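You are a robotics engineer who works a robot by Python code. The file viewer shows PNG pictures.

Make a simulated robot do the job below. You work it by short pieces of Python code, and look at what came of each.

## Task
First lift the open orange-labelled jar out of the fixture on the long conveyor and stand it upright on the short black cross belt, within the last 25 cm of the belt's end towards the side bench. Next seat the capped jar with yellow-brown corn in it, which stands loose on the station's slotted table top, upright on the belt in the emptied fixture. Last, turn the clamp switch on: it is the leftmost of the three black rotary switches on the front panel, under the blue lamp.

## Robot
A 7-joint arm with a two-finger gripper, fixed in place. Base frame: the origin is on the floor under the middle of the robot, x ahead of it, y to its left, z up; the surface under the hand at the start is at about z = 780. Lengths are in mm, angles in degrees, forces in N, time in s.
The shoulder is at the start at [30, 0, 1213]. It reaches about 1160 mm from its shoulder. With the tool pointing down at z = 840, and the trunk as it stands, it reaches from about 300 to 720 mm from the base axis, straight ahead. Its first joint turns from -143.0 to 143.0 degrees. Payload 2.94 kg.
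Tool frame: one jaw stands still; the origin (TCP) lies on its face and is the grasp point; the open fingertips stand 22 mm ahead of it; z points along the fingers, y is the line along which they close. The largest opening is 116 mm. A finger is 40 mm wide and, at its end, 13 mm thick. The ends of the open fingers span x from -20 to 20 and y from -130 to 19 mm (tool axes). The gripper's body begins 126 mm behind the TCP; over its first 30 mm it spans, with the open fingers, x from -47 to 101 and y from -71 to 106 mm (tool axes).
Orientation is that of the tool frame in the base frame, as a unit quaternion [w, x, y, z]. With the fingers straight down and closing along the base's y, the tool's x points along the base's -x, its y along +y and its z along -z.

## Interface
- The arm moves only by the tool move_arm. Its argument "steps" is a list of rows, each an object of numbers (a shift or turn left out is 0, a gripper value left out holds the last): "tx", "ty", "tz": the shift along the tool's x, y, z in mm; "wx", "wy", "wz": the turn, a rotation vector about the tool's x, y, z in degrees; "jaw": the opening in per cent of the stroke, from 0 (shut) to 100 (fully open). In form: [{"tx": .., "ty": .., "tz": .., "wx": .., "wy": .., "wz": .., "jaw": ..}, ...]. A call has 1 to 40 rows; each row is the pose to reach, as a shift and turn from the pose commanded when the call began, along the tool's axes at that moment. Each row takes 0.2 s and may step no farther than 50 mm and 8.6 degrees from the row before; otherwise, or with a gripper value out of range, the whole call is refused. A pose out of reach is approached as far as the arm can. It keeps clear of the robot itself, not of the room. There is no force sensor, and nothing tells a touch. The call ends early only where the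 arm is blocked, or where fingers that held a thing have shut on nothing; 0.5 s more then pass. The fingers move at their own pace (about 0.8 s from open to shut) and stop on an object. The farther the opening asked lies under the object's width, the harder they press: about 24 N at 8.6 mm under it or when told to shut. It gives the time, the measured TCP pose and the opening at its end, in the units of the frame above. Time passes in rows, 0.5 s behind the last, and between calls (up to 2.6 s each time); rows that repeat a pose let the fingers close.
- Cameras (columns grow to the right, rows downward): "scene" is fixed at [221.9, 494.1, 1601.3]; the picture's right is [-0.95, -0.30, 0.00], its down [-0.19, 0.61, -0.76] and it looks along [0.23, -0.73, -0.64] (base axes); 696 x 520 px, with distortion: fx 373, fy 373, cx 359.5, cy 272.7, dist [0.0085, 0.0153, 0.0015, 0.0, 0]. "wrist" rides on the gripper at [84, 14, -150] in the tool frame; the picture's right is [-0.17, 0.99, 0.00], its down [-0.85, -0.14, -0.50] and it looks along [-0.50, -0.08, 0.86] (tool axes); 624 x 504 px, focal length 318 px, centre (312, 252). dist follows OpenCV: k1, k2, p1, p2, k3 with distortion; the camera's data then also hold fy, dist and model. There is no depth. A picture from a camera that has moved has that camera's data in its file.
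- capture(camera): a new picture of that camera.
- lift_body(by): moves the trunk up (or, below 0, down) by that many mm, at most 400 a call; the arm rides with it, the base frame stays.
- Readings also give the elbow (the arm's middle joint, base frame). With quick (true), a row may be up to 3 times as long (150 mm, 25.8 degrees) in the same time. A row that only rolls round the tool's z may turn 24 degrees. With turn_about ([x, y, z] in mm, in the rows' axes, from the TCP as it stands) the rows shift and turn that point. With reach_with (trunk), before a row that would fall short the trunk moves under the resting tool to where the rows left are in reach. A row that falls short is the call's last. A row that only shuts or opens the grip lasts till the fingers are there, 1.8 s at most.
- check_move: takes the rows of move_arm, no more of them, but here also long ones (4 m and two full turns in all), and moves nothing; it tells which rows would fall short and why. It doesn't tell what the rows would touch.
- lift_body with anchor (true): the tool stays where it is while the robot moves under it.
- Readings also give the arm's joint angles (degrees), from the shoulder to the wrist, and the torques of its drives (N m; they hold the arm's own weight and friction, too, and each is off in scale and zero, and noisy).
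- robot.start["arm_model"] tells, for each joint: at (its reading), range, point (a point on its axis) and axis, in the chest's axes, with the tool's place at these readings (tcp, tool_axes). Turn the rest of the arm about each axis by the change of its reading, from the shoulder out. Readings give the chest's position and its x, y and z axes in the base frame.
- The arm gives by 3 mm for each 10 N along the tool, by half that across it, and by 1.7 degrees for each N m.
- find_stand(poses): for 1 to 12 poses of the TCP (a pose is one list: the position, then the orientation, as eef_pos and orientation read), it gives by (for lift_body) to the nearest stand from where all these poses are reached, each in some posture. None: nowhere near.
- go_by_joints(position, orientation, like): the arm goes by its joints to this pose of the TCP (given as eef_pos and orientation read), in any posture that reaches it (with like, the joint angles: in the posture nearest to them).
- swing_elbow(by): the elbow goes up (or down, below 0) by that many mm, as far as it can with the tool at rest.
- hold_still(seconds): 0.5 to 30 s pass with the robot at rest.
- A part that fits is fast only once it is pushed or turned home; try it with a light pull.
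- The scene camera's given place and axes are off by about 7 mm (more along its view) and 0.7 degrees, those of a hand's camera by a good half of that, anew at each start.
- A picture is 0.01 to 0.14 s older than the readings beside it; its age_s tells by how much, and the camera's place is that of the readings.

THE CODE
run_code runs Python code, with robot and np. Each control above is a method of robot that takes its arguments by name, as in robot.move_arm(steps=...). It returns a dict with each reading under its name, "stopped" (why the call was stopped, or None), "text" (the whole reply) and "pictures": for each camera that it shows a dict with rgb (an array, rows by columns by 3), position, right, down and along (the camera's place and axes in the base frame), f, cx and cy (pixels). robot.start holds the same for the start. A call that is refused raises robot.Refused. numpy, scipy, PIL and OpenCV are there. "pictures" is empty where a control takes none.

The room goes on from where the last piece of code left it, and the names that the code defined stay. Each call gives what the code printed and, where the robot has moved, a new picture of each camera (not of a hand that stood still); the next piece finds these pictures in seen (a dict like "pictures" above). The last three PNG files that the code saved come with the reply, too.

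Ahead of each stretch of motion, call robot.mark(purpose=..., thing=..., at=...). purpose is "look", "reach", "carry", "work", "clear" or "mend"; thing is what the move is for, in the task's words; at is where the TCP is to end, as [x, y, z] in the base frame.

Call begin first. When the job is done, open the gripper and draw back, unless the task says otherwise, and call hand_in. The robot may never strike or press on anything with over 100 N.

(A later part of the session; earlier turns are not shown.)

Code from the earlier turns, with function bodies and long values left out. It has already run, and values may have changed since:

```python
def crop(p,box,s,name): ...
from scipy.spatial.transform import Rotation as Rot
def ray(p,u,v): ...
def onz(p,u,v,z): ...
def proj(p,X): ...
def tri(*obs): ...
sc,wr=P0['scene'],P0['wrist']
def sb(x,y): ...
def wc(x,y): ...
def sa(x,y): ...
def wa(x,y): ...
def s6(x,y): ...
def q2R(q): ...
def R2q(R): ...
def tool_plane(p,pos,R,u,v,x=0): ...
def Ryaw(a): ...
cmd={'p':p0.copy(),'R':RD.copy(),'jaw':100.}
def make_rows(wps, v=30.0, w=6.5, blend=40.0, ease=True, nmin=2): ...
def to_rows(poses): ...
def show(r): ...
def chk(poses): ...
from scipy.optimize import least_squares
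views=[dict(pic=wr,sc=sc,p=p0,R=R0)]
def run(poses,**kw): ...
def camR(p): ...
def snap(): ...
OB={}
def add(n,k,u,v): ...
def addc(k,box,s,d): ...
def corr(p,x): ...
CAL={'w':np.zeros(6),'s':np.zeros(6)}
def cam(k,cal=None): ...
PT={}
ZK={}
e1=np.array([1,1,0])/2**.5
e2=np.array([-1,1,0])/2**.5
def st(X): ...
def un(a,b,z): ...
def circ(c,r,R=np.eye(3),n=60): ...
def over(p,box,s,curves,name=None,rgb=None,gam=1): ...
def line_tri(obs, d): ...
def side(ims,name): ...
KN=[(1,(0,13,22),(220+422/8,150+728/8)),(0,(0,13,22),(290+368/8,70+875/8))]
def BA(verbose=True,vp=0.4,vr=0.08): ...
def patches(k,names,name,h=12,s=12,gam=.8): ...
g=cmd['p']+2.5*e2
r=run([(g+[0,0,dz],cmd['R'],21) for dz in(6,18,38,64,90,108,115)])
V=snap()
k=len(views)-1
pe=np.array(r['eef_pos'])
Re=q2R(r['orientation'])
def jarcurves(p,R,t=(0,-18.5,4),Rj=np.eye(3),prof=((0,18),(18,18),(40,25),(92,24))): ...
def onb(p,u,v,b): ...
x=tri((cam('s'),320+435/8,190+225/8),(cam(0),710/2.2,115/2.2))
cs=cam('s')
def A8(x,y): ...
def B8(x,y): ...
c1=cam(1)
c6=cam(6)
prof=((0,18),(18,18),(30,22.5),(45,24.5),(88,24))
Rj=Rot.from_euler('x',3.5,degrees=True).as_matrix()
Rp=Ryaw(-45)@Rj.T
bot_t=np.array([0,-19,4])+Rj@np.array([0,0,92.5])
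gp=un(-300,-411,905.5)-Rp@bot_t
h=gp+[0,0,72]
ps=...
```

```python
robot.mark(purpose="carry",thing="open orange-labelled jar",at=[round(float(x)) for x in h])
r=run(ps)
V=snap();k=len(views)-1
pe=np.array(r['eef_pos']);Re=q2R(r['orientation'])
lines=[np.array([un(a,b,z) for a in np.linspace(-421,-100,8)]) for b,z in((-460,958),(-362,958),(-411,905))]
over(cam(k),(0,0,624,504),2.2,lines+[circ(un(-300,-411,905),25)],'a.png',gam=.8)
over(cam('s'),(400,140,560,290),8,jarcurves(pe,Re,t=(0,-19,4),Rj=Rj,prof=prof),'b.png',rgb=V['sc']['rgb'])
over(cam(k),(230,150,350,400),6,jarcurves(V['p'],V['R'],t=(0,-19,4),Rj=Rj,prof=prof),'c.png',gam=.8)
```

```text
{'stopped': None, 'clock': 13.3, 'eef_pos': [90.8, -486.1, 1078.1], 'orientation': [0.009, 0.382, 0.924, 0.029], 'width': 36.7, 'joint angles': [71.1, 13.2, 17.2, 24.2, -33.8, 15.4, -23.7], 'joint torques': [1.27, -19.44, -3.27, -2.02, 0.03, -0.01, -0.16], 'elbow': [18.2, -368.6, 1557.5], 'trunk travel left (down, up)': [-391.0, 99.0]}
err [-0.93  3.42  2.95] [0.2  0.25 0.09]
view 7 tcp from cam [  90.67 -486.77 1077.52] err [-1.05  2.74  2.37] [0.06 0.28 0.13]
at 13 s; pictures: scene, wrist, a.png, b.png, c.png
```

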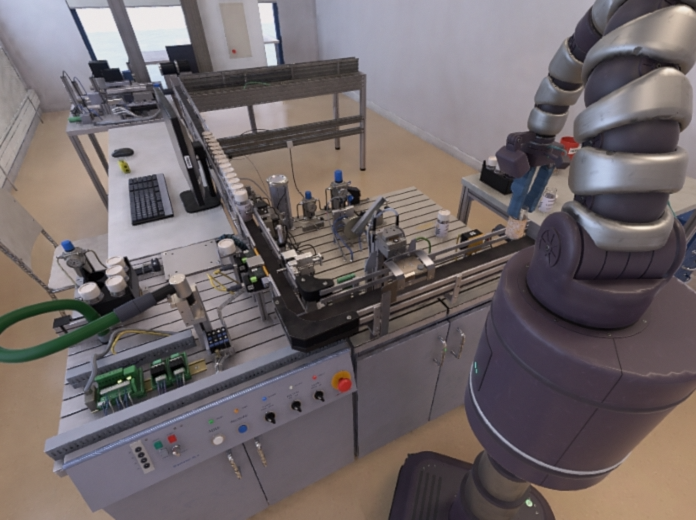

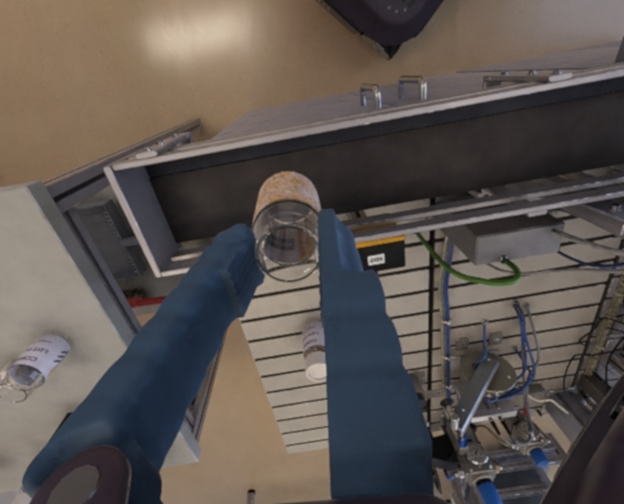

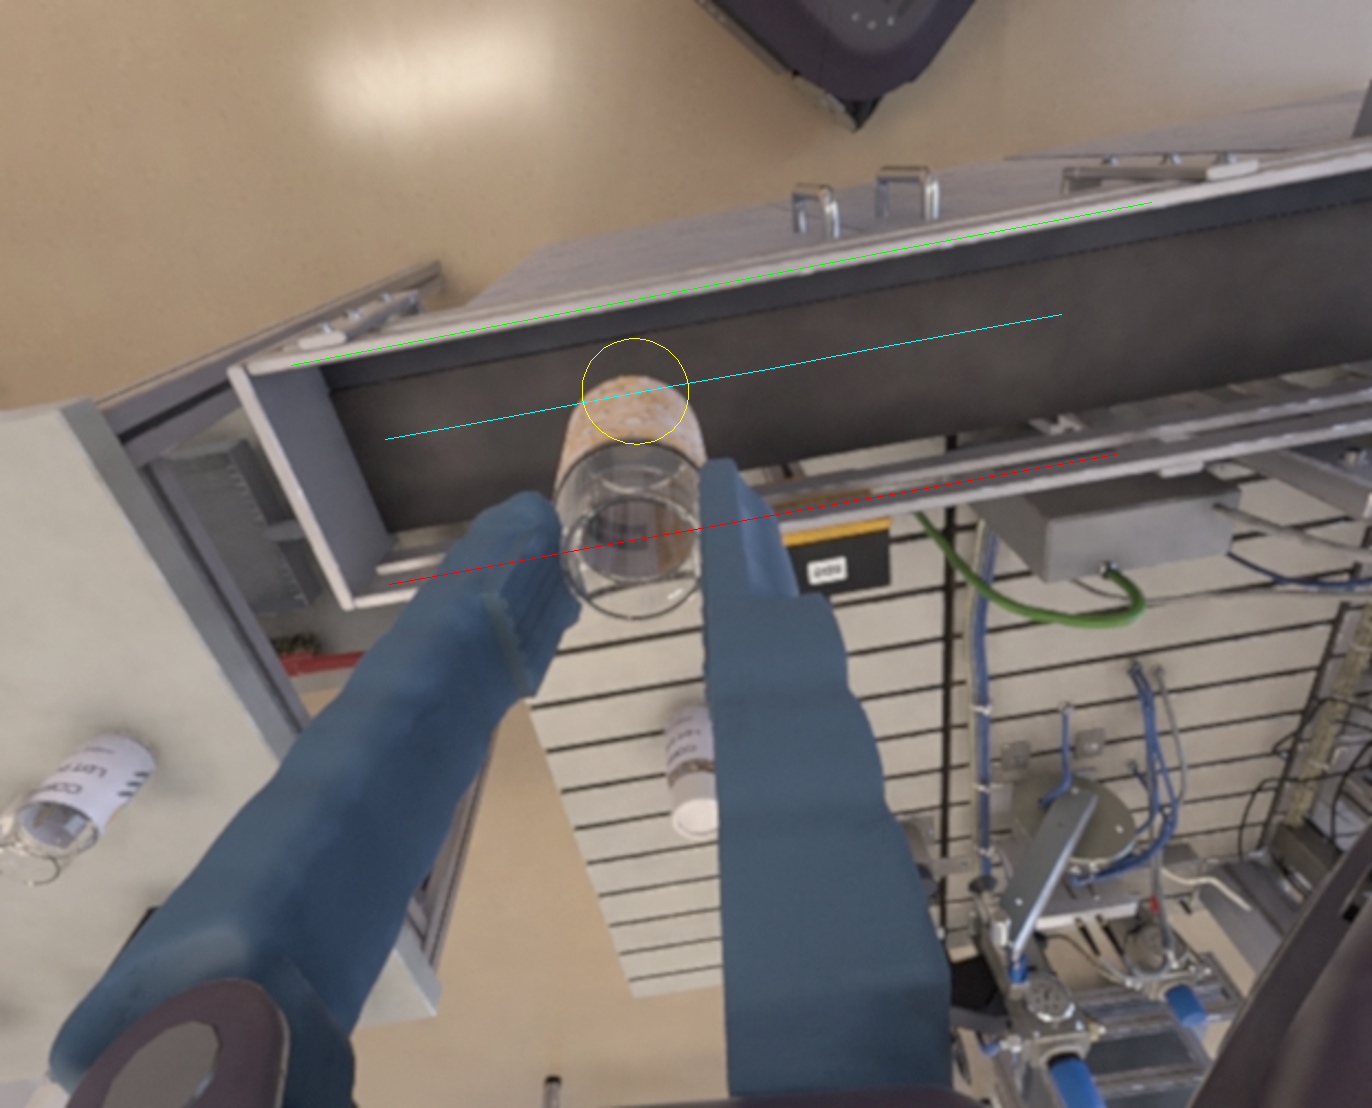

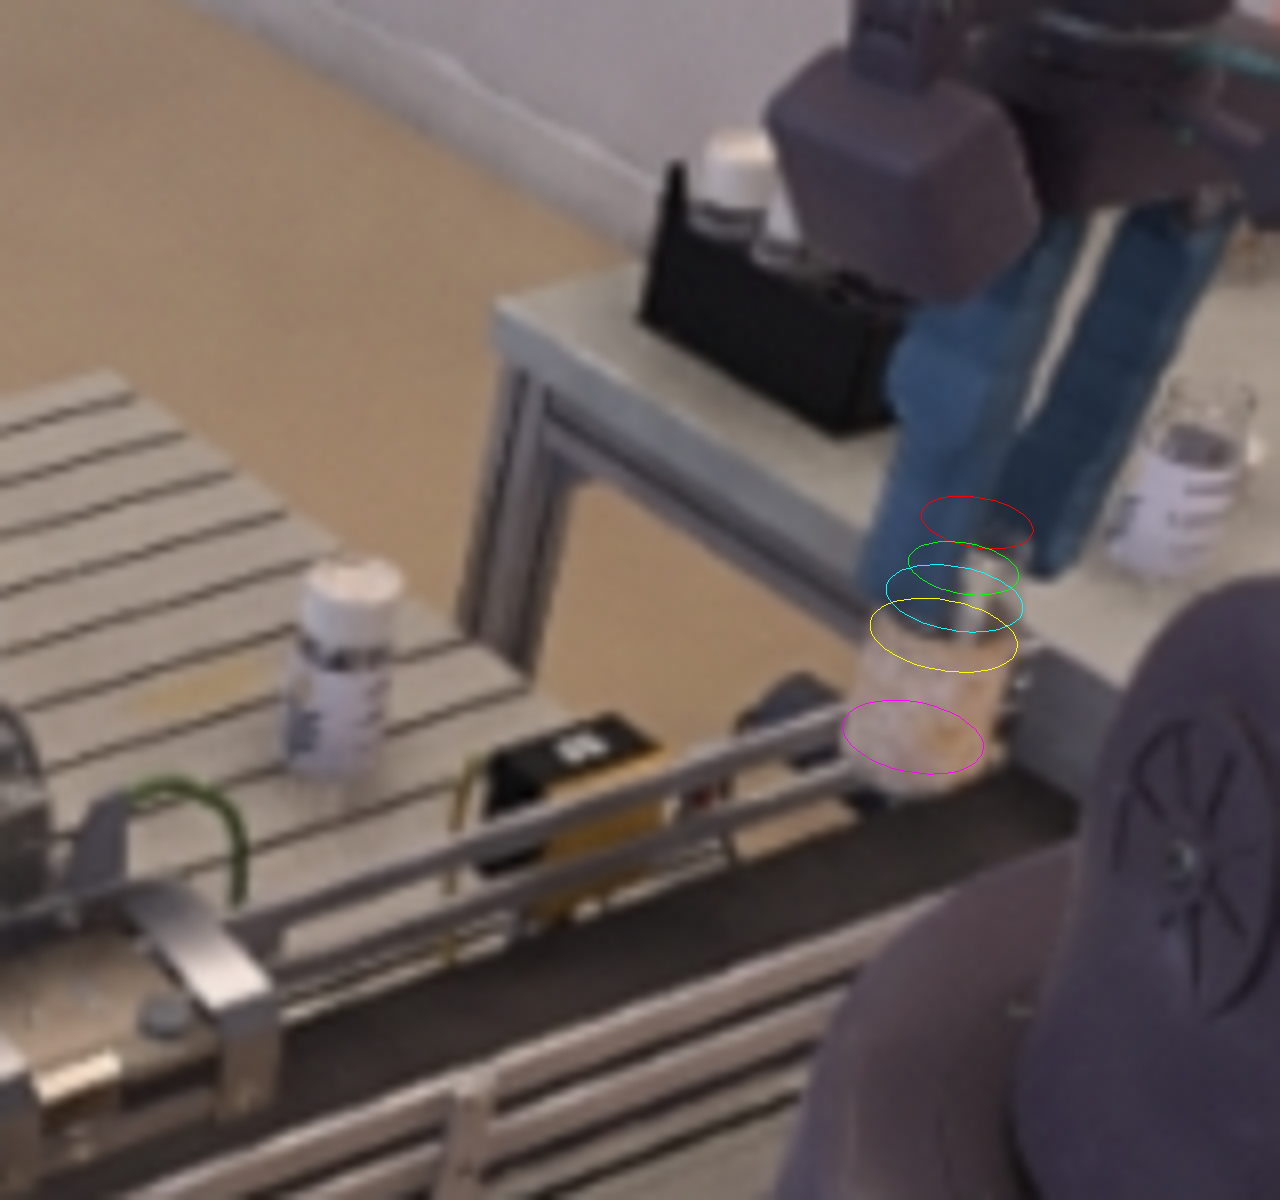

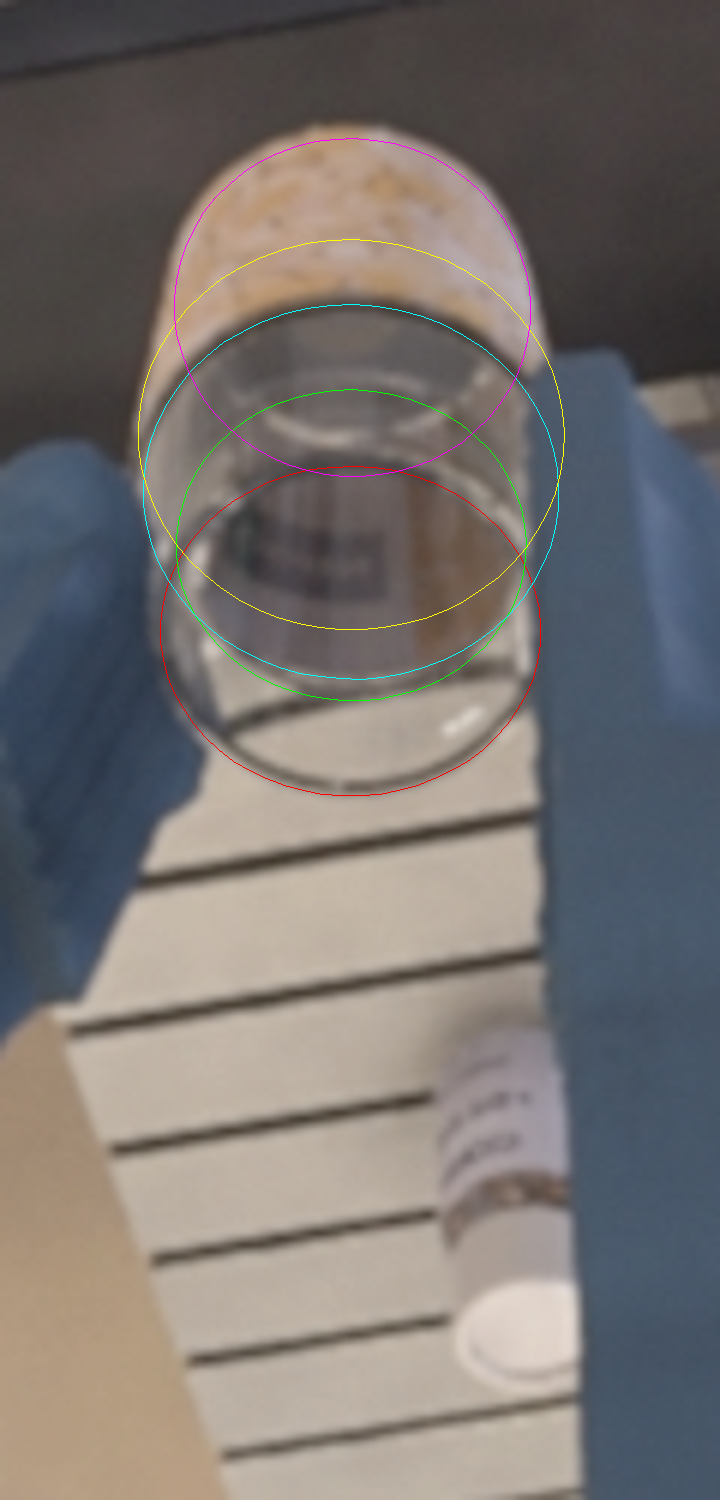

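```python
addc(7,(0,0),2.2,dict(sl=(827,570),bc=(389,533),wc=(347,605),tc=(633,997),bench=(437,1013),tie=(983,709),foot=(1135,665),foot2=(1066,706),foot3=(1158,671),br1=(1016,753),br2=(1090,741),blue=(1190,1017)))
addc(7,(230,150),6,dict(corn=(535,1335)))
addc('s',(400,170),8,dict(sl=(580,507),bc=(1010,530),wc=(1040,402),corn=(353,340),tc=(108,130),bench=(497,62)))
addc(0,(0,0),2.2,dict(tie=(347,259),foot=(510,348),foot2=(428,344),foot3=(527,372),br1=(353,366),br2=(432,411),blue=(328,718)))
addc('s',(190,160),6,dict(foot=(968,603),blue=(708,192)))
addc('s',(320,190),8,dict(foot2=(330,485)))
add('screw1',2,475+150/12,112+188/12);add('screw2',2,533+140/12,231+178/12);add('wp2',2,228+143/12,116+172/12);add('wp3',2,280+155/12,105+172/12)
KN.append((7,(0,13,22),(400+902/8,140+615/8)));KN.append((2,(0,13,22),(230+440/10,200+622/10)));KN.append((6,(0,13,22),(230+368/10,170+565/10)))
VC={}
def cam(k,cal=None,vc=None):
    cal=cal or CAL;vc=VC if vc is None else vc
    if k=='s': return corr(sc,cal['s'])
    return corr(views[k]['pic'],cal['w']+vc.get(k,np.zeros(6)))
def BA(verbose=True,vp=0.9,vr=0.15):
    names=[n for n in OB if len(OB[n])>1]
    X0=np.array([tri(*[(cam(k),*uv) for k,uv in OB[n].items()])[0] for n in names])
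    keys=list({k for n in names for k in OB[n]});vk=[k for k in keys if k!='s'];nv=12+6*len(vk)
    idx={k:[i for i,n in enumerate(names) if k in OB[n]] for k in keys}
    uv={k:np.array([OB[names[i]][k] for i in idx[k]]) for k in keys}
    zi=[(names.index(n),z) for n,z in ZK.items() if n in names]
    def res(x):
        cal={'w':x[:6],'s':x[6:12]};X=x[nv:].reshape(-1,3);vv=x[12:nv].reshape(-1,6);vc=dict(zip(vk,vv))
        out=[x[:3]/3,x[3:6]/0.35,x[6:9]/np.array([5,5,8]),x[9:12]/0.5,(vv/np.array([vp]*3+[vr]*3)).ravel()]
        for k in keys: out.append(((np.atleast_2d(proj(cam(k,cal,vc),X[idx[k]]))-uv[k])/0.5).ravel())
        c1=cam(1,cal,{});cs=cam('s',cal)
        out.append([(tool_plane(c1,views[1]['p'],views[1]['R'],u/2.2,v/2.2,17)[1]-0.5)/0.7 for u,v in((701,490),(704,620))])
        for k,t,q in KN: out.append((proj(cs,views[k]['p']+views[k]['R']@np.array(t))-q)/np.array([0.8,1.2]))
        out.append([(X[i,2]-z)/3 for i,z in zi])
        return np.concatenate(out)
    s=least_squares(res,np.r_[CAL['w'],CAL['s'],np.zeros(nv-12),X0.ravel()],loss='soft_l1',f_scale=2)
    CAL['w'],CAL['s']=s.x[:6],s.x[6:12];VC.update(dict(zip(vk,s.x[12:nv].reshape(-1,6))))
    sd=np.sqrt(np.diag(np.linalg.pinv(s.jac.T@s.jac)))
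    print(CAL,'sd',sd[:12],'cost',s.cost);print(VC)
    for i,n in enumerate(names):
        PT[n]=s.x[nv+3*i:nv+3+3*i]
        if verbose is True or (verbose and n in verbose): print(n,PT[n],st(PT[n]),sd[nv+3*i:nv+3+3*i].round(1),[(k,round(float(np.linalg.norm(proj(cam(k),PT[n])-OB[n][k])),1)) for k in OB[n]])
BA()
for k_,t,uv in KN: print(proj(cam('s'),views[k_]['p']+views[k_]['R']@np.array(t))-uv)
cs=cam('s')
print('cross belt edge',line_tri([(cam(7),900/2.2,443/2.2),(cam(7),1200/2.2,395/2.2),A8(740,625),A8(300,795)],e1))
print('long belt edge',line_tri([(cam(1),190+1000/7,100+645/7),(cam(1),190+300/7,100+755/7),(cam(0),360+600/6,170+222/6),(cam(0),360+720/6,170+103/6)],e2))
```

```text
{'w': array([-5.46, -1.8 , -1.97,  0.61, -0.21,  0.02]), 's': array([-0.4 ,  0.24, -1.78, -0.14, -0.47,  0.24])} sd [0.64 1.44 1.65 0.18 0.17 0.17 3.13 3.35 3.07 0.19 0.17 0.16] cost 50.18209184257904
{0: array([ 0.43,  0.45,  0.23, -0.06, -0.05,  0.06]), 1: array([ 0.08, -0.15, -0.2 ,  0.04,  0.02,  0.06]), 2: array([-0.06, -0.91, -0.75,  0.13,  0.04, -0.04]), 7: array([ 0.38,  0.33,  0.49, -0.02,  0.05, -0.08])}
led1 [ 722.32 -124.22  953.69] [ 422.92 -598.6   953.69] [1.6 1.3 2.3] [('s', 0.6), (0, 0.3)]
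led2 [ 787.93 -189.98  953.27] [ 422.81 -691.49  953.27] [1.7 1.2 2.4] [('s', 0.1), (0, 0.6), (1, 0.2), (2, 0.1)]
cap [ 846.79 -204.7   987.19] [ 454.03 -743.52  987.19] [2.1 1.4 2.5] [('s', 0.6), (0, 0.4), (1, 0.4)]
wp1 [ 694.04 -232.66  965.31] [ 326.25 -655.28  965.31] [1.3 1.  2.4] [('s', 0.4), (0, 0.5), (1, 0.4), (2, 0.7)]
wp2 [ 666.74 -258.49  968.02] [ 288.67 -654.24  968.02] [1.2 0.9 2.3] [('s', 0.4), (0, 0.5), (1, 0.4), (2, 0.3)]
wp3 [ 645.28 -237.95  968.44] [ 288.03 -624.54  968.44] [1.1 0.9 2.3] [('s', 0.7), (0, 0.6), (1, 0.2), (2, 0.2)]
wp4 [ 671.48 -211.35  966.35] [ 325.36 -624.26  966.35] [1.2 1.  2.3] [('s', 0.7), (0, 0.3), (1, 0.3), (2, 0.2)]
gp1 [ 780.22 -184.84  960.21] [ 421.   -682.4   960.21] [1.7 1.2 2.4] [('s', 0.2), (0, 0.5), (1, 0.4), (2, 0.2)]
gp2 [ 751.73 -214.05  960.88] [ 380.19 -682.91  960.88] [1.6 1.1 2.5] [('s', 0.4), (0, 0.2), (1, 0.3), (2, 0.2)]
gp4 [ 752.15 -156.93  960.31] [ 420.88 -642.82  960.31] [1.5 1.2 2.3] [('s', 0.3), (0, 0.3), (1, 0.5), (2, 0.3)]
screw1 [ 586.7  -147.48  966.23] [ 310.58 -519.15  966.23] [1. 1. 2.] [('s', 0.5), (0, 0.4), (1, 0.1), (2, 0.2)]
screw2 [613.59 -55.39 964.93] [ 394.7  -473.04  964.93] [1.  1.2 2. ] [('s', 0.1), (0, 0.2), (1, 0.4), (2, 0.2)]
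screw3 [ 527.86 -151.56  966.  ] [ 266.09 -480.42  966.  ] [1.  0.9 2. ] [('s', 0.2), (0, 0.3), (1, 0.2)]
tube [ 894.   -606.24  988.  ] [  203.48 -1060.83   988.  ] [4.3 3.8 4.2] [('s', 0.1), (0, 0.1)]
cap1 [ 945.06 -448.37 1008.05] [ 351.21 -985.3  1008.05] [3.5 2.2 3.2] [('s', 0.2), (0, 0.1)]
cyl [ 833.24   -1.08 1028.33] [ 588.43 -589.95 1028.33] [1.8 1.7 2.2] [('s', 0.5), (0, 0.3)]
l4 [ 801.58 -221.6   956.1 ] [ 410.11 -723.49  956.1 ] [1.8 1.3 2.6] [(1, 0.2), (0, 0.3), ('s', 0.2)]
l5 [ 736.43 -156.31  956.31] [ 410.2  -631.26  956.31] [1.4 1.2 2.3] [(1, 0.3), (0, 0.3), ('s', 0.1)]
pin [ 685.02 -186.01  942.59] [ 352.85 -615.91  942.59] [1.3 1.1 2.5] [(1, 0.2), ('s', 0.6)]
t1 [1176.88 -107.27  918.57] [ 756.33 -908.03  918.57] [3.8 2.4 3.2] [(1, 0.6), (0, 0.4), ('s', 0.6)]
t2 [1142.58  -71.46  919.54] [ 757.4  -858.45  919.54] [3.4 2.3 3.1] [(1, 0.2), (0, 0.5), ('s', 0.3)]
t3 [1105.95  -35.27  920.47] [ 757.09 -806.97  920.47] [3.1 2.3 3. ] [(1, 0.1), (0, 0.3), ('s', 0.1)]
t4 [1150.24    9.69  919.85] [ 820.2  -806.49  919.85] [3.4 2.5 3.1] [(1, 0.2), (0, 0.3), ('s', 0.1)]
jar [ 704.75 -204.99  996.27] [ 353.38 -643.29  996.27] [1.3 1.  2.2] [(1, 0.4), (0, 0.3), ('s', 0.5), (2, 0.5)]
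sl [ 188.34 -508.97  955.58] [-226.72 -493.07  955.58] [1.8 1.6 2.7] [(7, 0.0), ('s', 0.0)]
bc [  14.96 -641.31  892.59] [-442.89 -464.05  892.59] [1.8 3.7 4.7] [(7, 0.1), ('s', 0.2)]
wc [  17.22 -651.52  947.32] [-448.52 -472.87  947.32] [1.8 4.6 4.9] [(7, 0.1), ('s', 0.4)]
tc [  477.69 -1111.56   774.07] [ -448.21 -1123.78   774.07] [4.6 8.3 5.9] [(7, 0.0), ('s', 0.1)]
bench [  265.09 -1129.19   839.15] [-611.01 -985.91  839.15] [ 3.8 11.   6.5] [(7, 0.0), ('s', 0.1)]
tie [ 489.69 -588.4   783.55] [ -69.8  -762.32  783.55] [2.1 2.  3.3] [(7, 1.4), (0, 1.0)]
foot [ 574.01 -488.06  776.57] [  60.77 -751.    776.57] [1.9 1.8 3.1] [(7, 0.2), (0, 0.4), ('s', 0.5)]
foot2 [ 559.39 -551.34  776.86] [   5.69 -785.41  776.86] [2.  1.9 3.1] [(7, 0.4), (0, 0.3), ('s', 0.2)]
foot3 [ 593.99 -480.17  778.75] [  80.48 -759.55  778.75] [2.1 1.8 3.3] [(7, 0.1), (0, 0.1)]
br1 [ 565.81 -615.78  776.69] [ -35.33 -835.51  776.69] [2.3 2.3 3.5] [(7, 1.2), (0, 0.9)]
br2 [ 612.39 -566.88  776.4 ] [  32.17 -833.87  776.4 ] [2.3 2.1 3.4] [(7, 0.5), (0, 0.4)]
blue [ 824.83 -700.01  893.6 ] [   88.26 -1078.22   893.6 ] [3.3 3.4 3.7] [(7, 0.8), (0, 1.2), ('s', 1.4)]
corn [ 296.9  -744.6   875.67] [-316.57 -736.45  875.67] [2.6 3.4 3.7] [(7, 0.1), ('s', 0.4)]
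[ 1.26 -0.31]
[-1.19  0.18]
[-1.68 -2.24]
[0.56 0.09]
[ 0.69 -0.4 ]
cross belt edge (array([  -0.  , -467.08,  888.62]), array([ 1.22, -1.27, -1.88,  1.93,  0.  ]))
long belt edge (array([374.3 ,  -0.  , 905.43]), array([-0.46,  0.45,  0.11, -0.11, -0.  ]))
at 13 s; pictures: none, as the robot has not moved
```

```python
def boost(p,box,s,lo=20,hi=110):
    a=np.clip((p['rgb'].astype(float)-lo)/(hi-lo),0,1)*255
    return over(p,box,s,[],rgb=a.astype(np.uint8))
side([boost(cam(0),(440,0,624,180),4),boost(cam(1),(440,0,624,220),4)],'a.png')
side([boost(cam(6),(440,0,624,200),4),boost(cam(7),(90,120,274,300),4)],'b.png')
boost(cam('s'),(270,270,390,350),10).save('c.png')
```

```text
at 13 s; pictures: a.png, b.png, c.png
```

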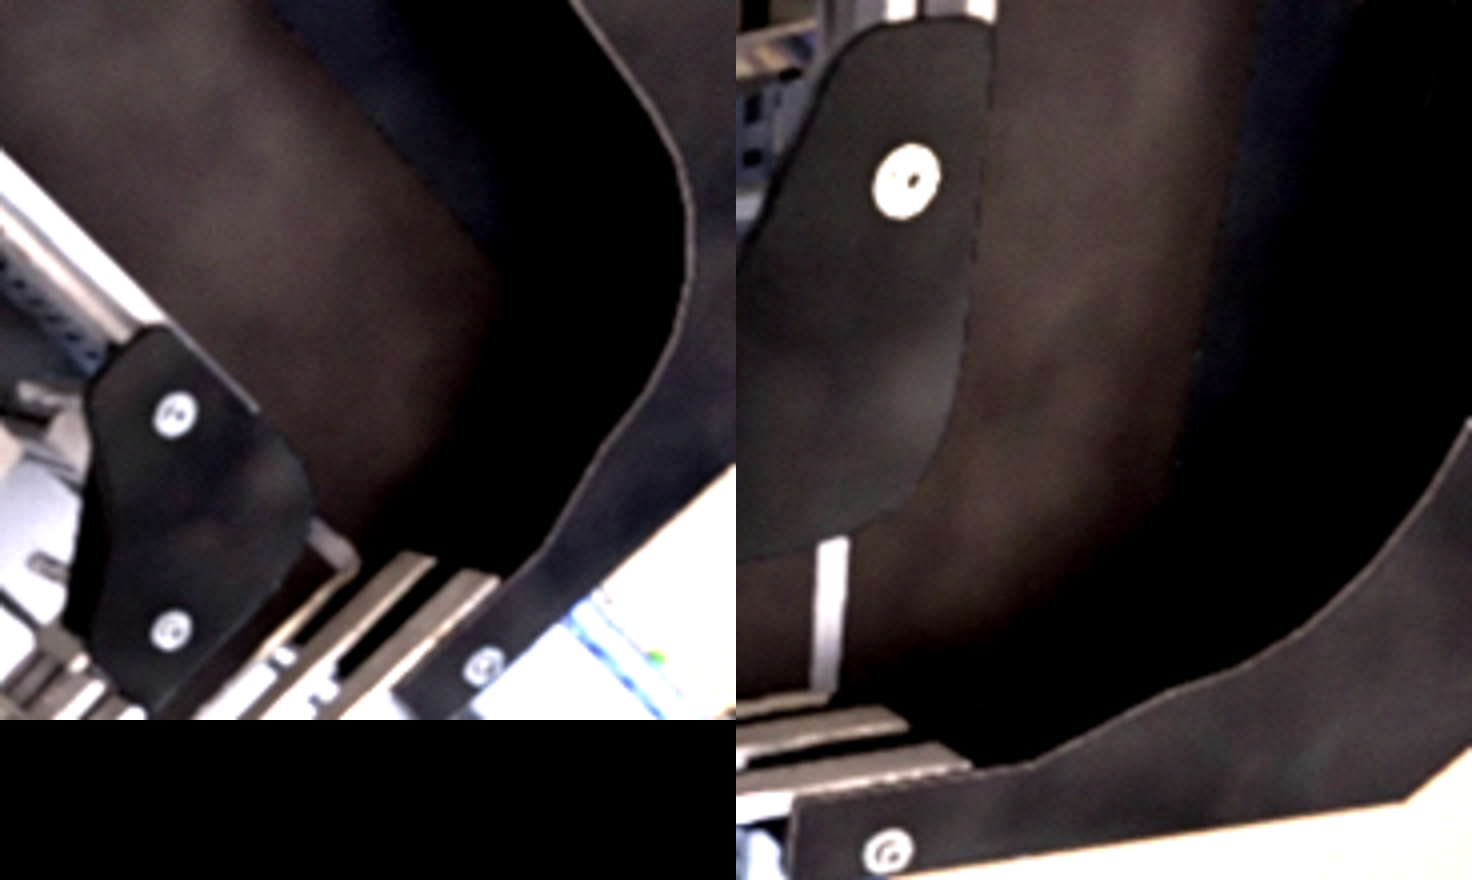

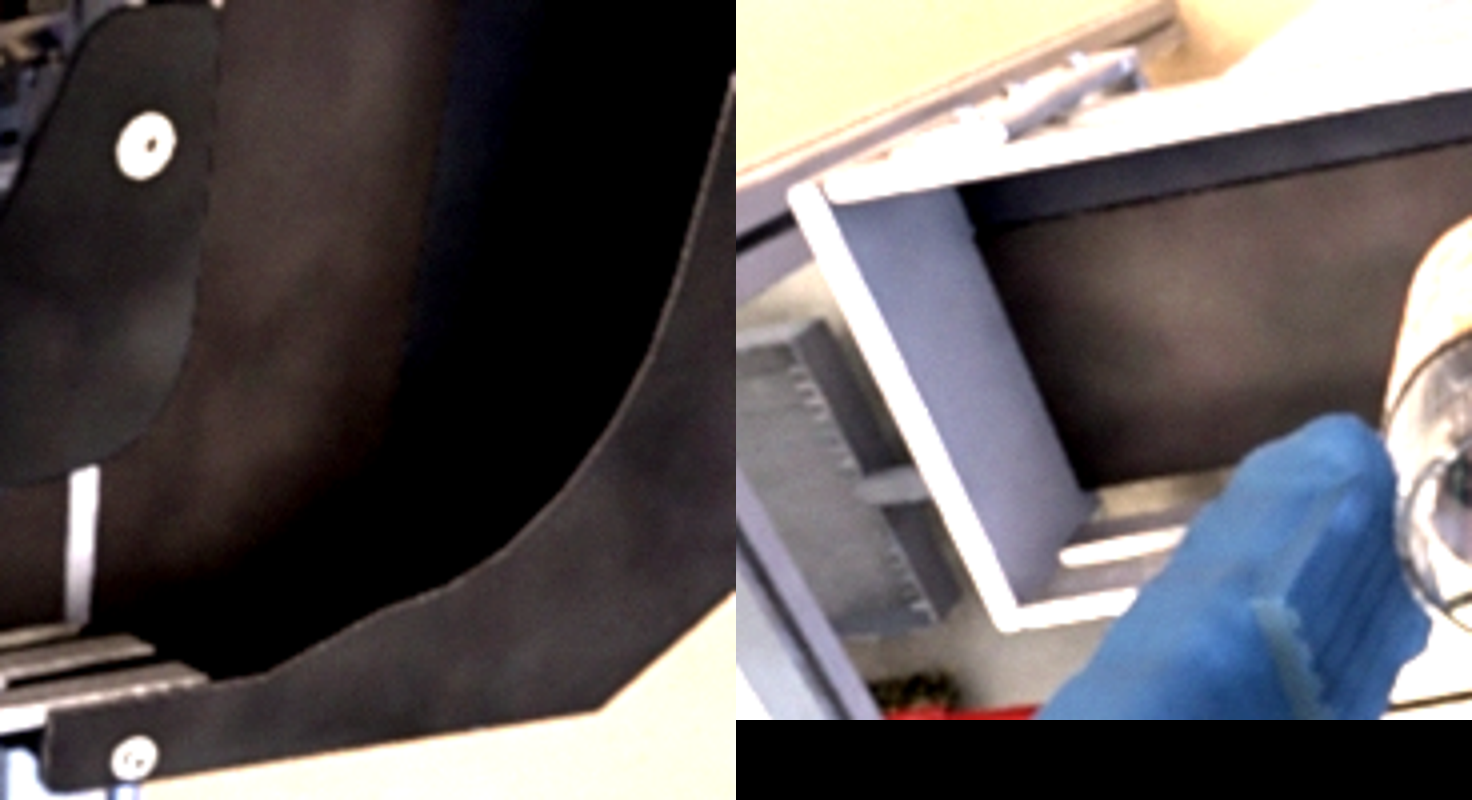

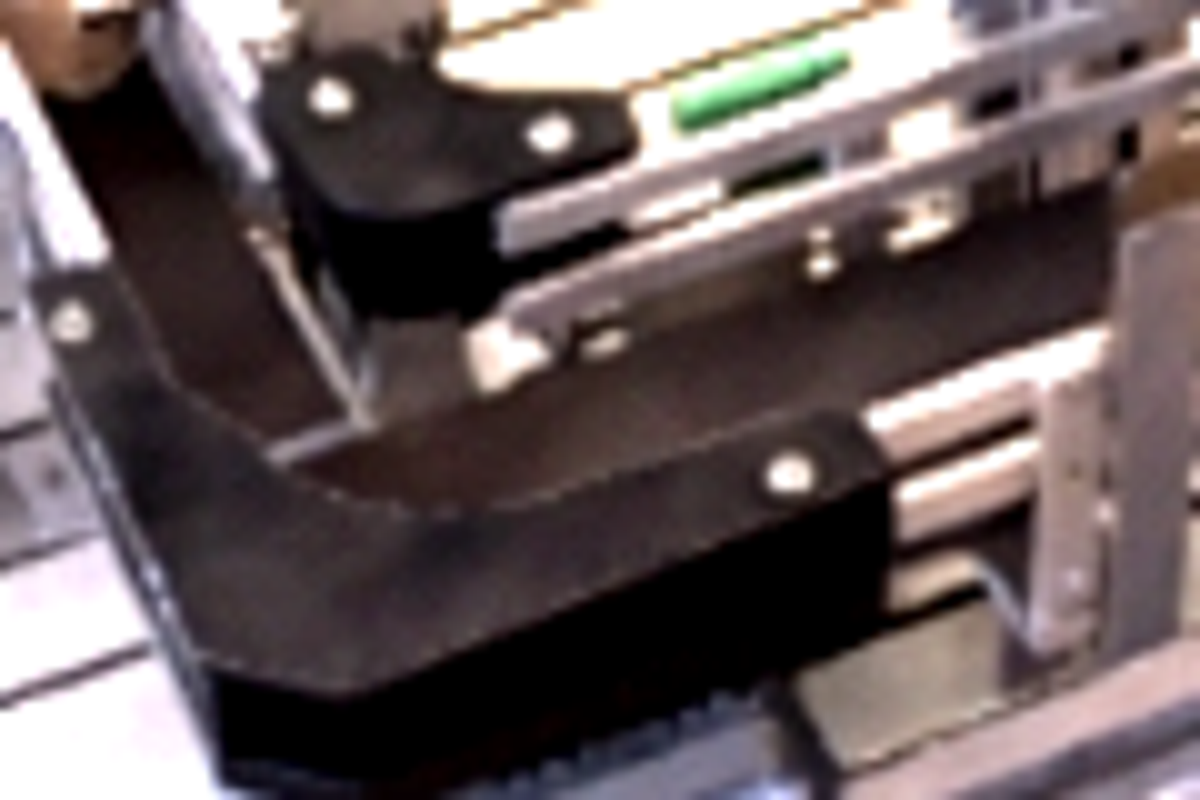

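```python
obs=[(0,440+290/4,25/4),(0,440+465/4,230/4),(1,440+(1250-736)/4,50/4),(1,440+(1195-736)/4,365/4),(6,440+452/4,30/4),(6,440+405/4,340/4),(7,90+(1000-736)/4,120+229/4),(7,90+(1460-736)/4,120+146/4),(7,1300/2.2,211/2.2)]
for z in(890,898,905):
    print(z,'near',[st(onz(cam(k_),u,v,z))[:2].round(1).tolist() for k_,u,v in obs])
    print(z,'far',[st(onz(*o,z))[:2].round(1).tolist() for o in [(cam(7),90+(1090-736)/4,120+489/4),(cam(7),900/2.2,443/2.2),(cam(7),1200/2.2,392/2.2),(cam(1),440+(846-736)/4,600/4),(cs,270+400/10,270+425/10),(cs,270+1000/10,270+222/10),A8(300,795),A8(740,625)]])
```

```text
890 near [[247.3, -378.4], [331.7, -379.5], [256.1, -375.3], [317.4, -374.8], [256.2, -376.6], [322.6, -375.8], [-437.5, -388.3], [-314.4, -388.6], [13.8, -386.7]]
890 far [[-442.3, -465.4], [-171.3, -465.2], [-16.5, -466.2], [359.1, -452.8], [317.2, -474.4], [140.7, -469.4], [-84.4, -463.2], [-302.3, -468.4]]
898 near [[244.6, -381.7], [327.6, -382.7], [256.2, -380.6], [316.1, -380.1], [256.4, -381.6], [321.4, -380.9], [-433.8, -386.7], [-313.6, -387.0], [6.9, -385.2]]
898 far [[-438.4, -462.0], [-173.8, -461.8], [-22.7, -462.8], [356.8, -456.3], [319.4, -466.9], [144.8, -461.9], [-77.8, -455.8], [-293.2, -460.9]]
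905 near [[242.4, -384.5], [324.0, -385.6], [256.3, -385.2], [314.9, -384.7], [256.6, -386.0], [320.4, -385.3], [-430.5, -385.3], [-312.8, -385.6], [0.9, -383.8]]
905 far [[-435.1, -459.1], [-176.0, -458.8], [-28.1, -459.8], [354.7, -459.3], [321.2, -460.3], [148.4, -455.4], [-72.0, -449.4], [-285.3, -454.4]]
at 13 s; pictures: none, as the robot has not moved
```

```python
off=np.array([-1,3,2.7])
gp=un(-303,-421,904.3)-Rp@bot_t
robot.mark(purpose="carry",thing="open orange-labelled jar",at=[round(float(x)) for x in gp])
g=gp-off;s0=cmd['p'].copy()
ps=[(np.r_[s0[:2]+(g-s0)[:2]*f,g[2]+dz],Rp,21) for f,dz in((.3,66),(.7,46),(1,26),(1,11),(1,3.5),(1,0))]
r=run(ps)
V=snap();k=len(views)-1
over(cam(k),(200,130,380,420),5,jarcurves(V['p'],V['R'],t=(0,-19,4),Rj=Rj,prof=prof),'a.png',gam=.8)
over(cam('s'),(450,180,560,290),9,[],'b.png',rgb=V['sc']['rgb'])
```

```text
{'stopped': None, 'clock': 15.0, 'eef_pos': [97.7, -501.4, 1003.2], 'orientation': [0.01, 0.382, 0.924, 0.029], 'width': 36.7, 'joint angles': [68.2, 17.0, 18.6, 22.9, -33.5, 13.1, -25.5], 'joint torques': [1.05, -20.41, -2.76, -1.99, 0.06, 0.09, -0.19], 'elbow': [32.6, -399.3, 1495.6], 'trunk travel left (down, up)': [-391.0, 99.0]}
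err [0.02 0.31 3.95] [0.15 0.14 0.08]
view 8 tcp from cam [  98.71 -502.94 1002.47] err [ 1.03 -1.23  3.22] [0.12 0.26 0.03]
at 15 s; pictures: scene, wrist, a.png, b.png
```

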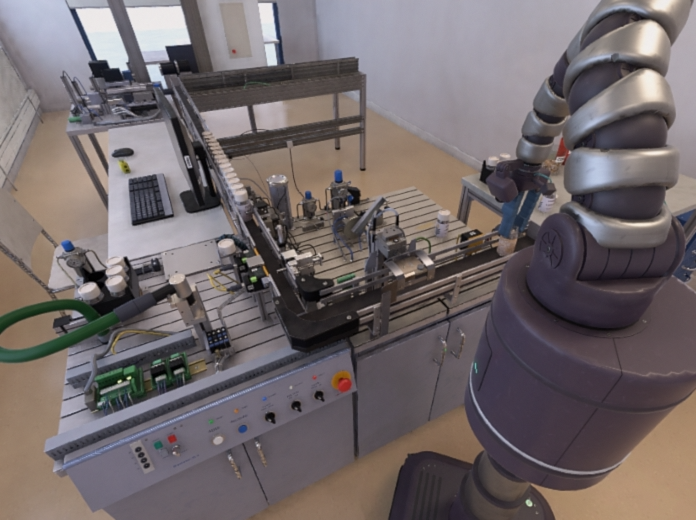

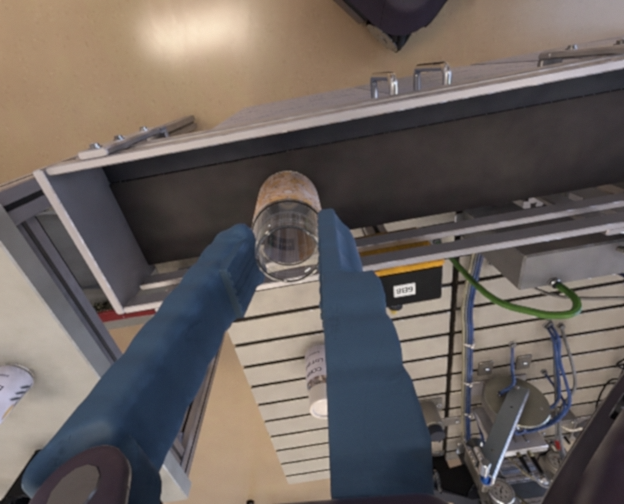

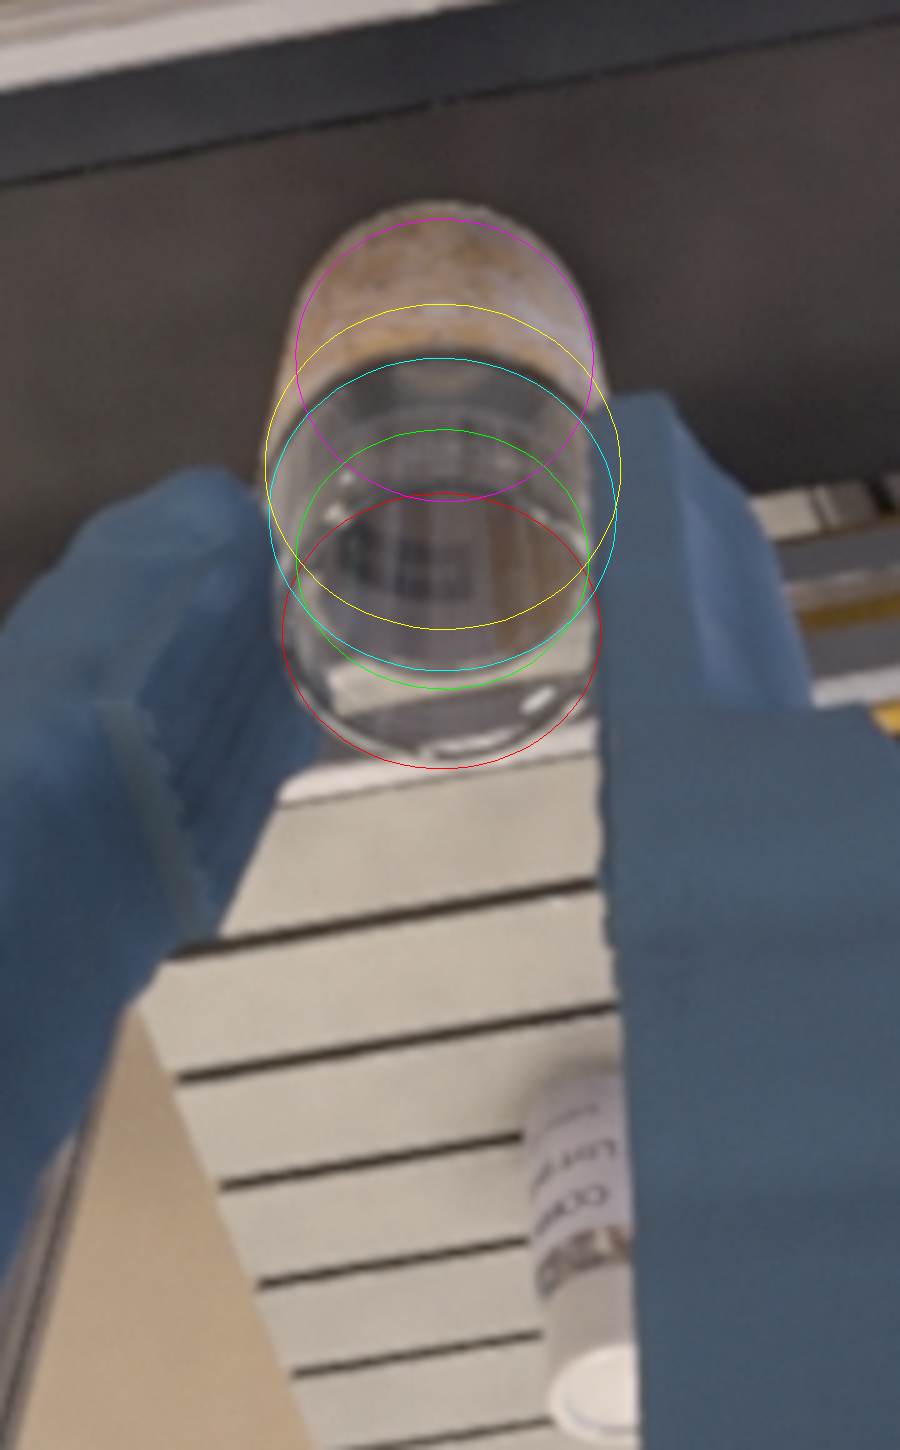

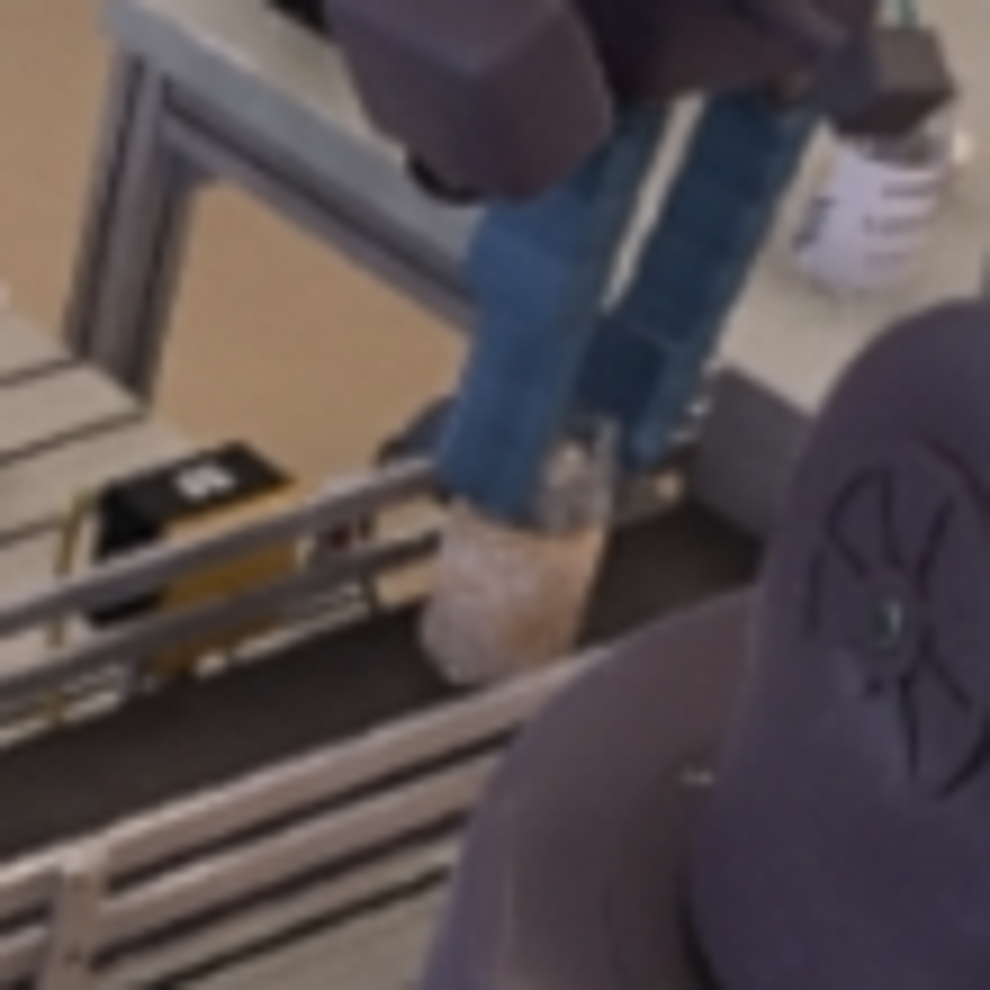

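```python
def Rlean(yaw,th): return Ryaw(yaw)@Rot.from_euler('y',-th,degrees=True).as_matrix()
print(Rlean(-70,15)[:,2])
C=onz(cam(7),*OB['corn'][7],881);print(C,st(C))
for th in(8,12,16,20):
    R=Rlean(-70,th);g=C+R[:,1]*24+[0,0,-3]
    print(th,robot.check_move(steps=to_rows([(cmd['p']+[0,0,50],Rp,50),(g-R[:,2]*80,R,60),(g,R,60),(g+[0,0,150],R,60),(un(-200,-680,1220),Rlean(-45,th),60),(un(100,-640,1240),Rlean(5,th),60),(un(354,-623,1130),Rlean(45,th),60),(un(354,-623,1000),Rlean(45,th),60)]))['text'],robot.find_stand(poses=[list(g)+R2q(R)])['text'])
```

```text
[ 0.09 -0.24 -0.97]
[ 293.13 -740.02  881.  ] [-316.   -730.55  881.  ]
8 would fall short: row 3, 4 (row 3: joint 2 at its end (1 is at the shoulder); short by 80.0 mm and 0.0 degrees; another posture of the arm reaches the last pose; with reach_with the robot looks for a place from which the rows are in reach) by: None
12 would fall short: row 3 (row 3: joint 2 at its end (1 is at the shoulder); short by 11.0 mm and 0.0 degrees; another posture of the arm reaches the last pose; with reach_with the robot looks for a place from which the rows are in reach) by: -100.0
16 every row is in reach by: 0.0
20 every row is in reach by: 0.0
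at 15 s; pictures: scene, wrist
```

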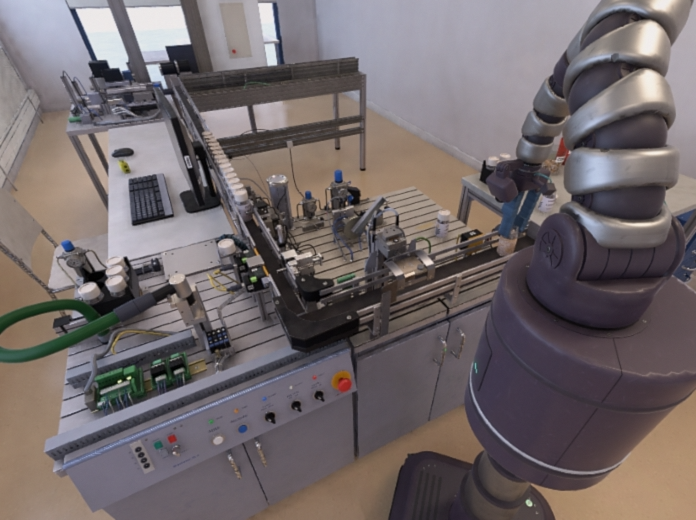

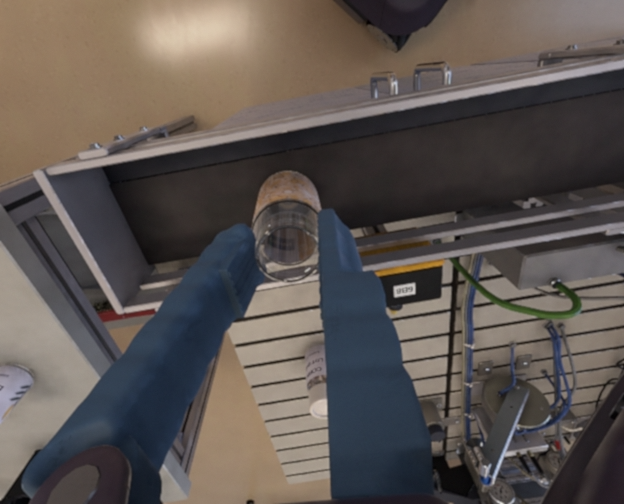

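```python
s0=cmd['p']-[0,0,1.0]
robot.mark(purpose="clear",thing="open orange-labelled jar",at=[round(float(x)) for x in s0+5*e1+[0,0,50]])
r=run([(s0,Rp,21),(s0,Rp,46),(s0+4*e1+[0,0,5],Rp,56),(s0+5*e1+[0,0,24],Rp,60),(s0+5*e1+[0,0,50],Rp,60)])
V=snap();k=len(views)-1
B=un(-304,-424,905)
over(cam(k),(200,130,380,420),5,[circ(B+[0,0,92],18),circ(B+[0,0,3],24.5),circ(C,20)],'a.png',gam=.8)
```

```text
{'stopped': None, 'clock': 16.6, 'eef_pos': [99.7, -496.0, 1051.7], 'orientation': [0.013, 0.382, 0.924, 0.027], 'width': 69.7, 'joint angles': [69.3, 14.6, 17.9, 23.6, -34.0, 14.5, -23.8], 'joint torques': [0.88, -20.61, -3.55, 0.56, 0.11, -0.38, -0.11], 'elbow': [28.8, -382.2, 1539.6], 'trunk travel left (down, up)': [-391.0, 99.0]}
err [-1.51  2.17  3.45] [-0.19 -0.09  0.07]
view 9 tcp from cam [  99.4  -494.63 1051.03] err [-1.81  3.54  2.78] [-0.24  0.2   0.07]
at 17 s; pictures: scene, wrist, a.png
```

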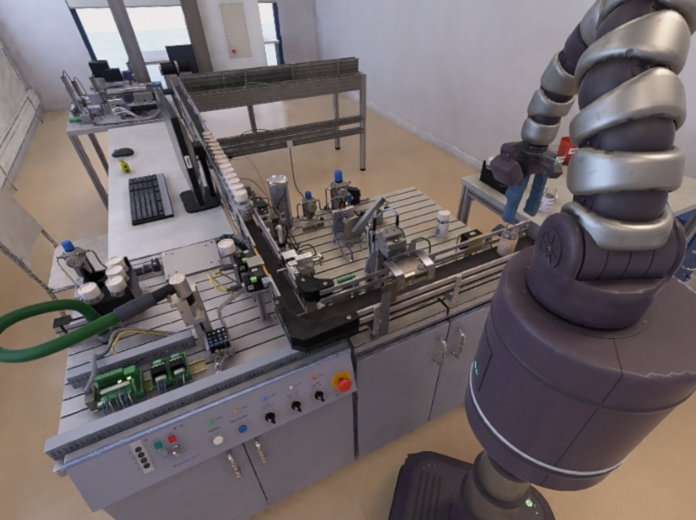

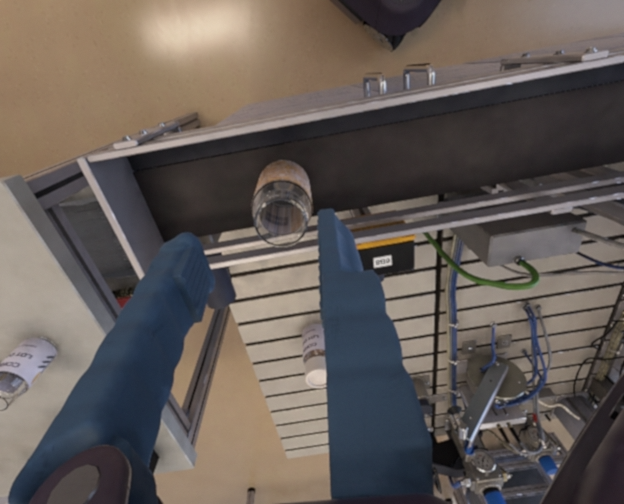

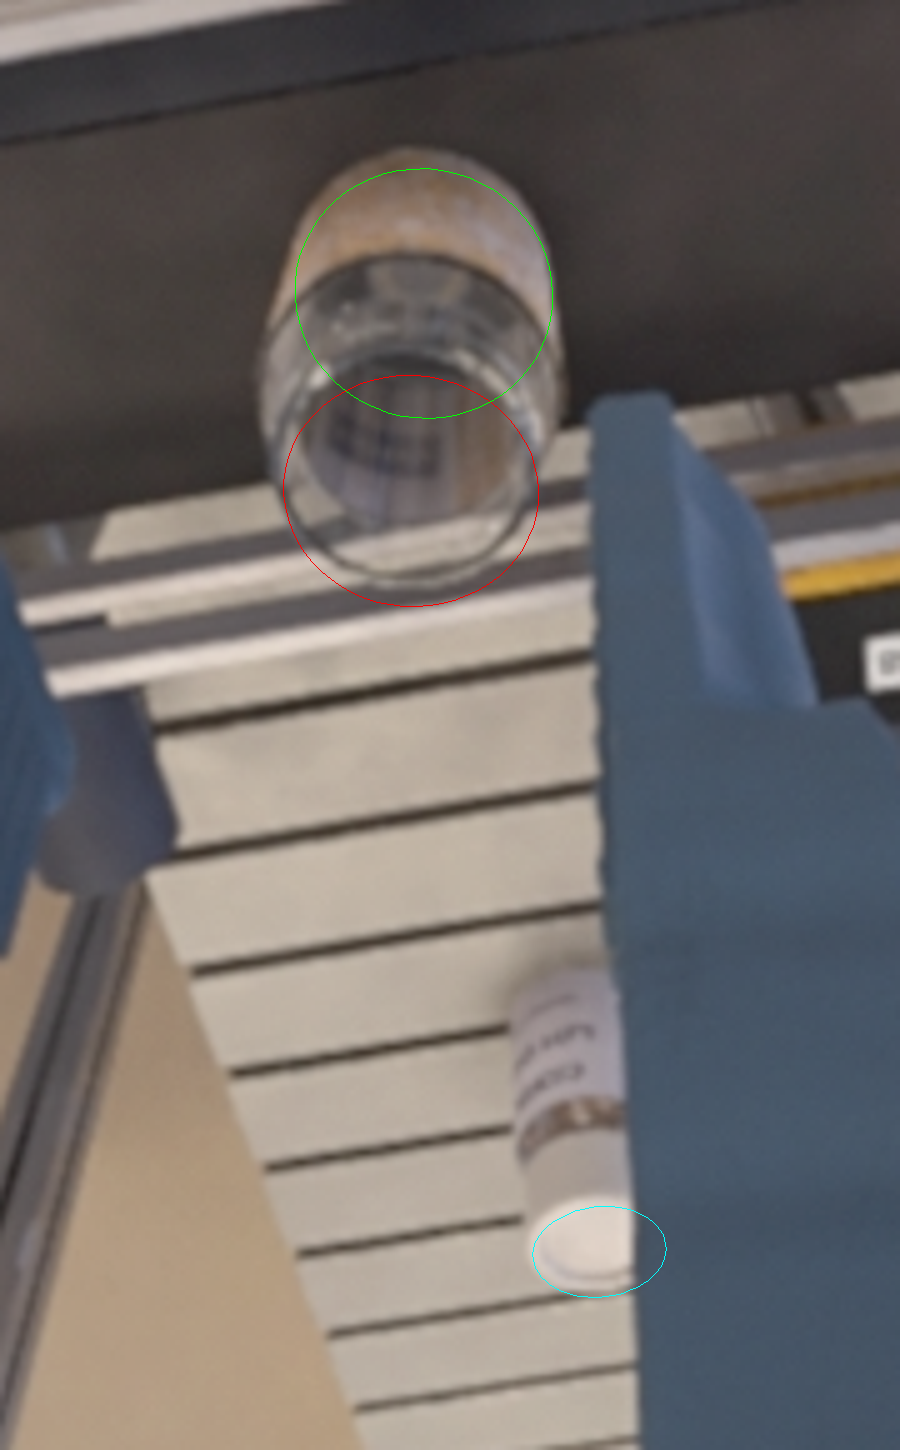

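```python
TH=18;Rc=Rlean(-70,TH)
gc=C+Rc[:,1]*27+[0,0,2]
h=gc-Rc[:,2]*58
ps=make_rows([(un(-285,-585,1060),Rlean(-58,9),62),(h,Rc,62)],v=34,blend=60)
robot.mark(purpose="reach",thing="capped jar with yellow-brown corn",at=[round(float(x)) for x in h])
r=run(ps)
V=snap();k=len(views)-1
cv=[circ(C,20),circ(C-[0,0,22],20),circ(C-[0,0,100],24.5)]
over(cam(k),(190,110,380,300),6,cv,'a.png',gam=.9)
over(cam('s'),(410,160,500,250),10,cv,'b.png',rgb=V['sc']['rgb'])
over(cam(k),(0,0,624,504),2.2,[],'c.png')
```

```text
{'stopped': None, 'clock': 20.0, 'eef_pos': [311.0, -715.5, 941.4], 'orientation': [0.129, 0.565, 0.81, -0.088], 'width': 72.5, 'joint angles': [46.6, 29.7, 15.4, 6.7, 2.8, 15.5, -9.3], 'joint torques': [1.35, -23.81, -0.54, -4.08, 0.16, -0.31, -0.19], 'elbow': [233.4, -435.6, 1353.2], 'trunk travel left (down, up)': [-391.0, 99.0]}
err [-1.37 -1.56  3.24] [ 0.09 -0.16  0.24]
view 10 tcp from cam [ 309.72 -714.34  940.28] err [-2.66 -0.39  2.12] [ 0.21 -0.    0.19]
at 20 s; pictures: scene, wrist, a.png, b.png, c.png
```

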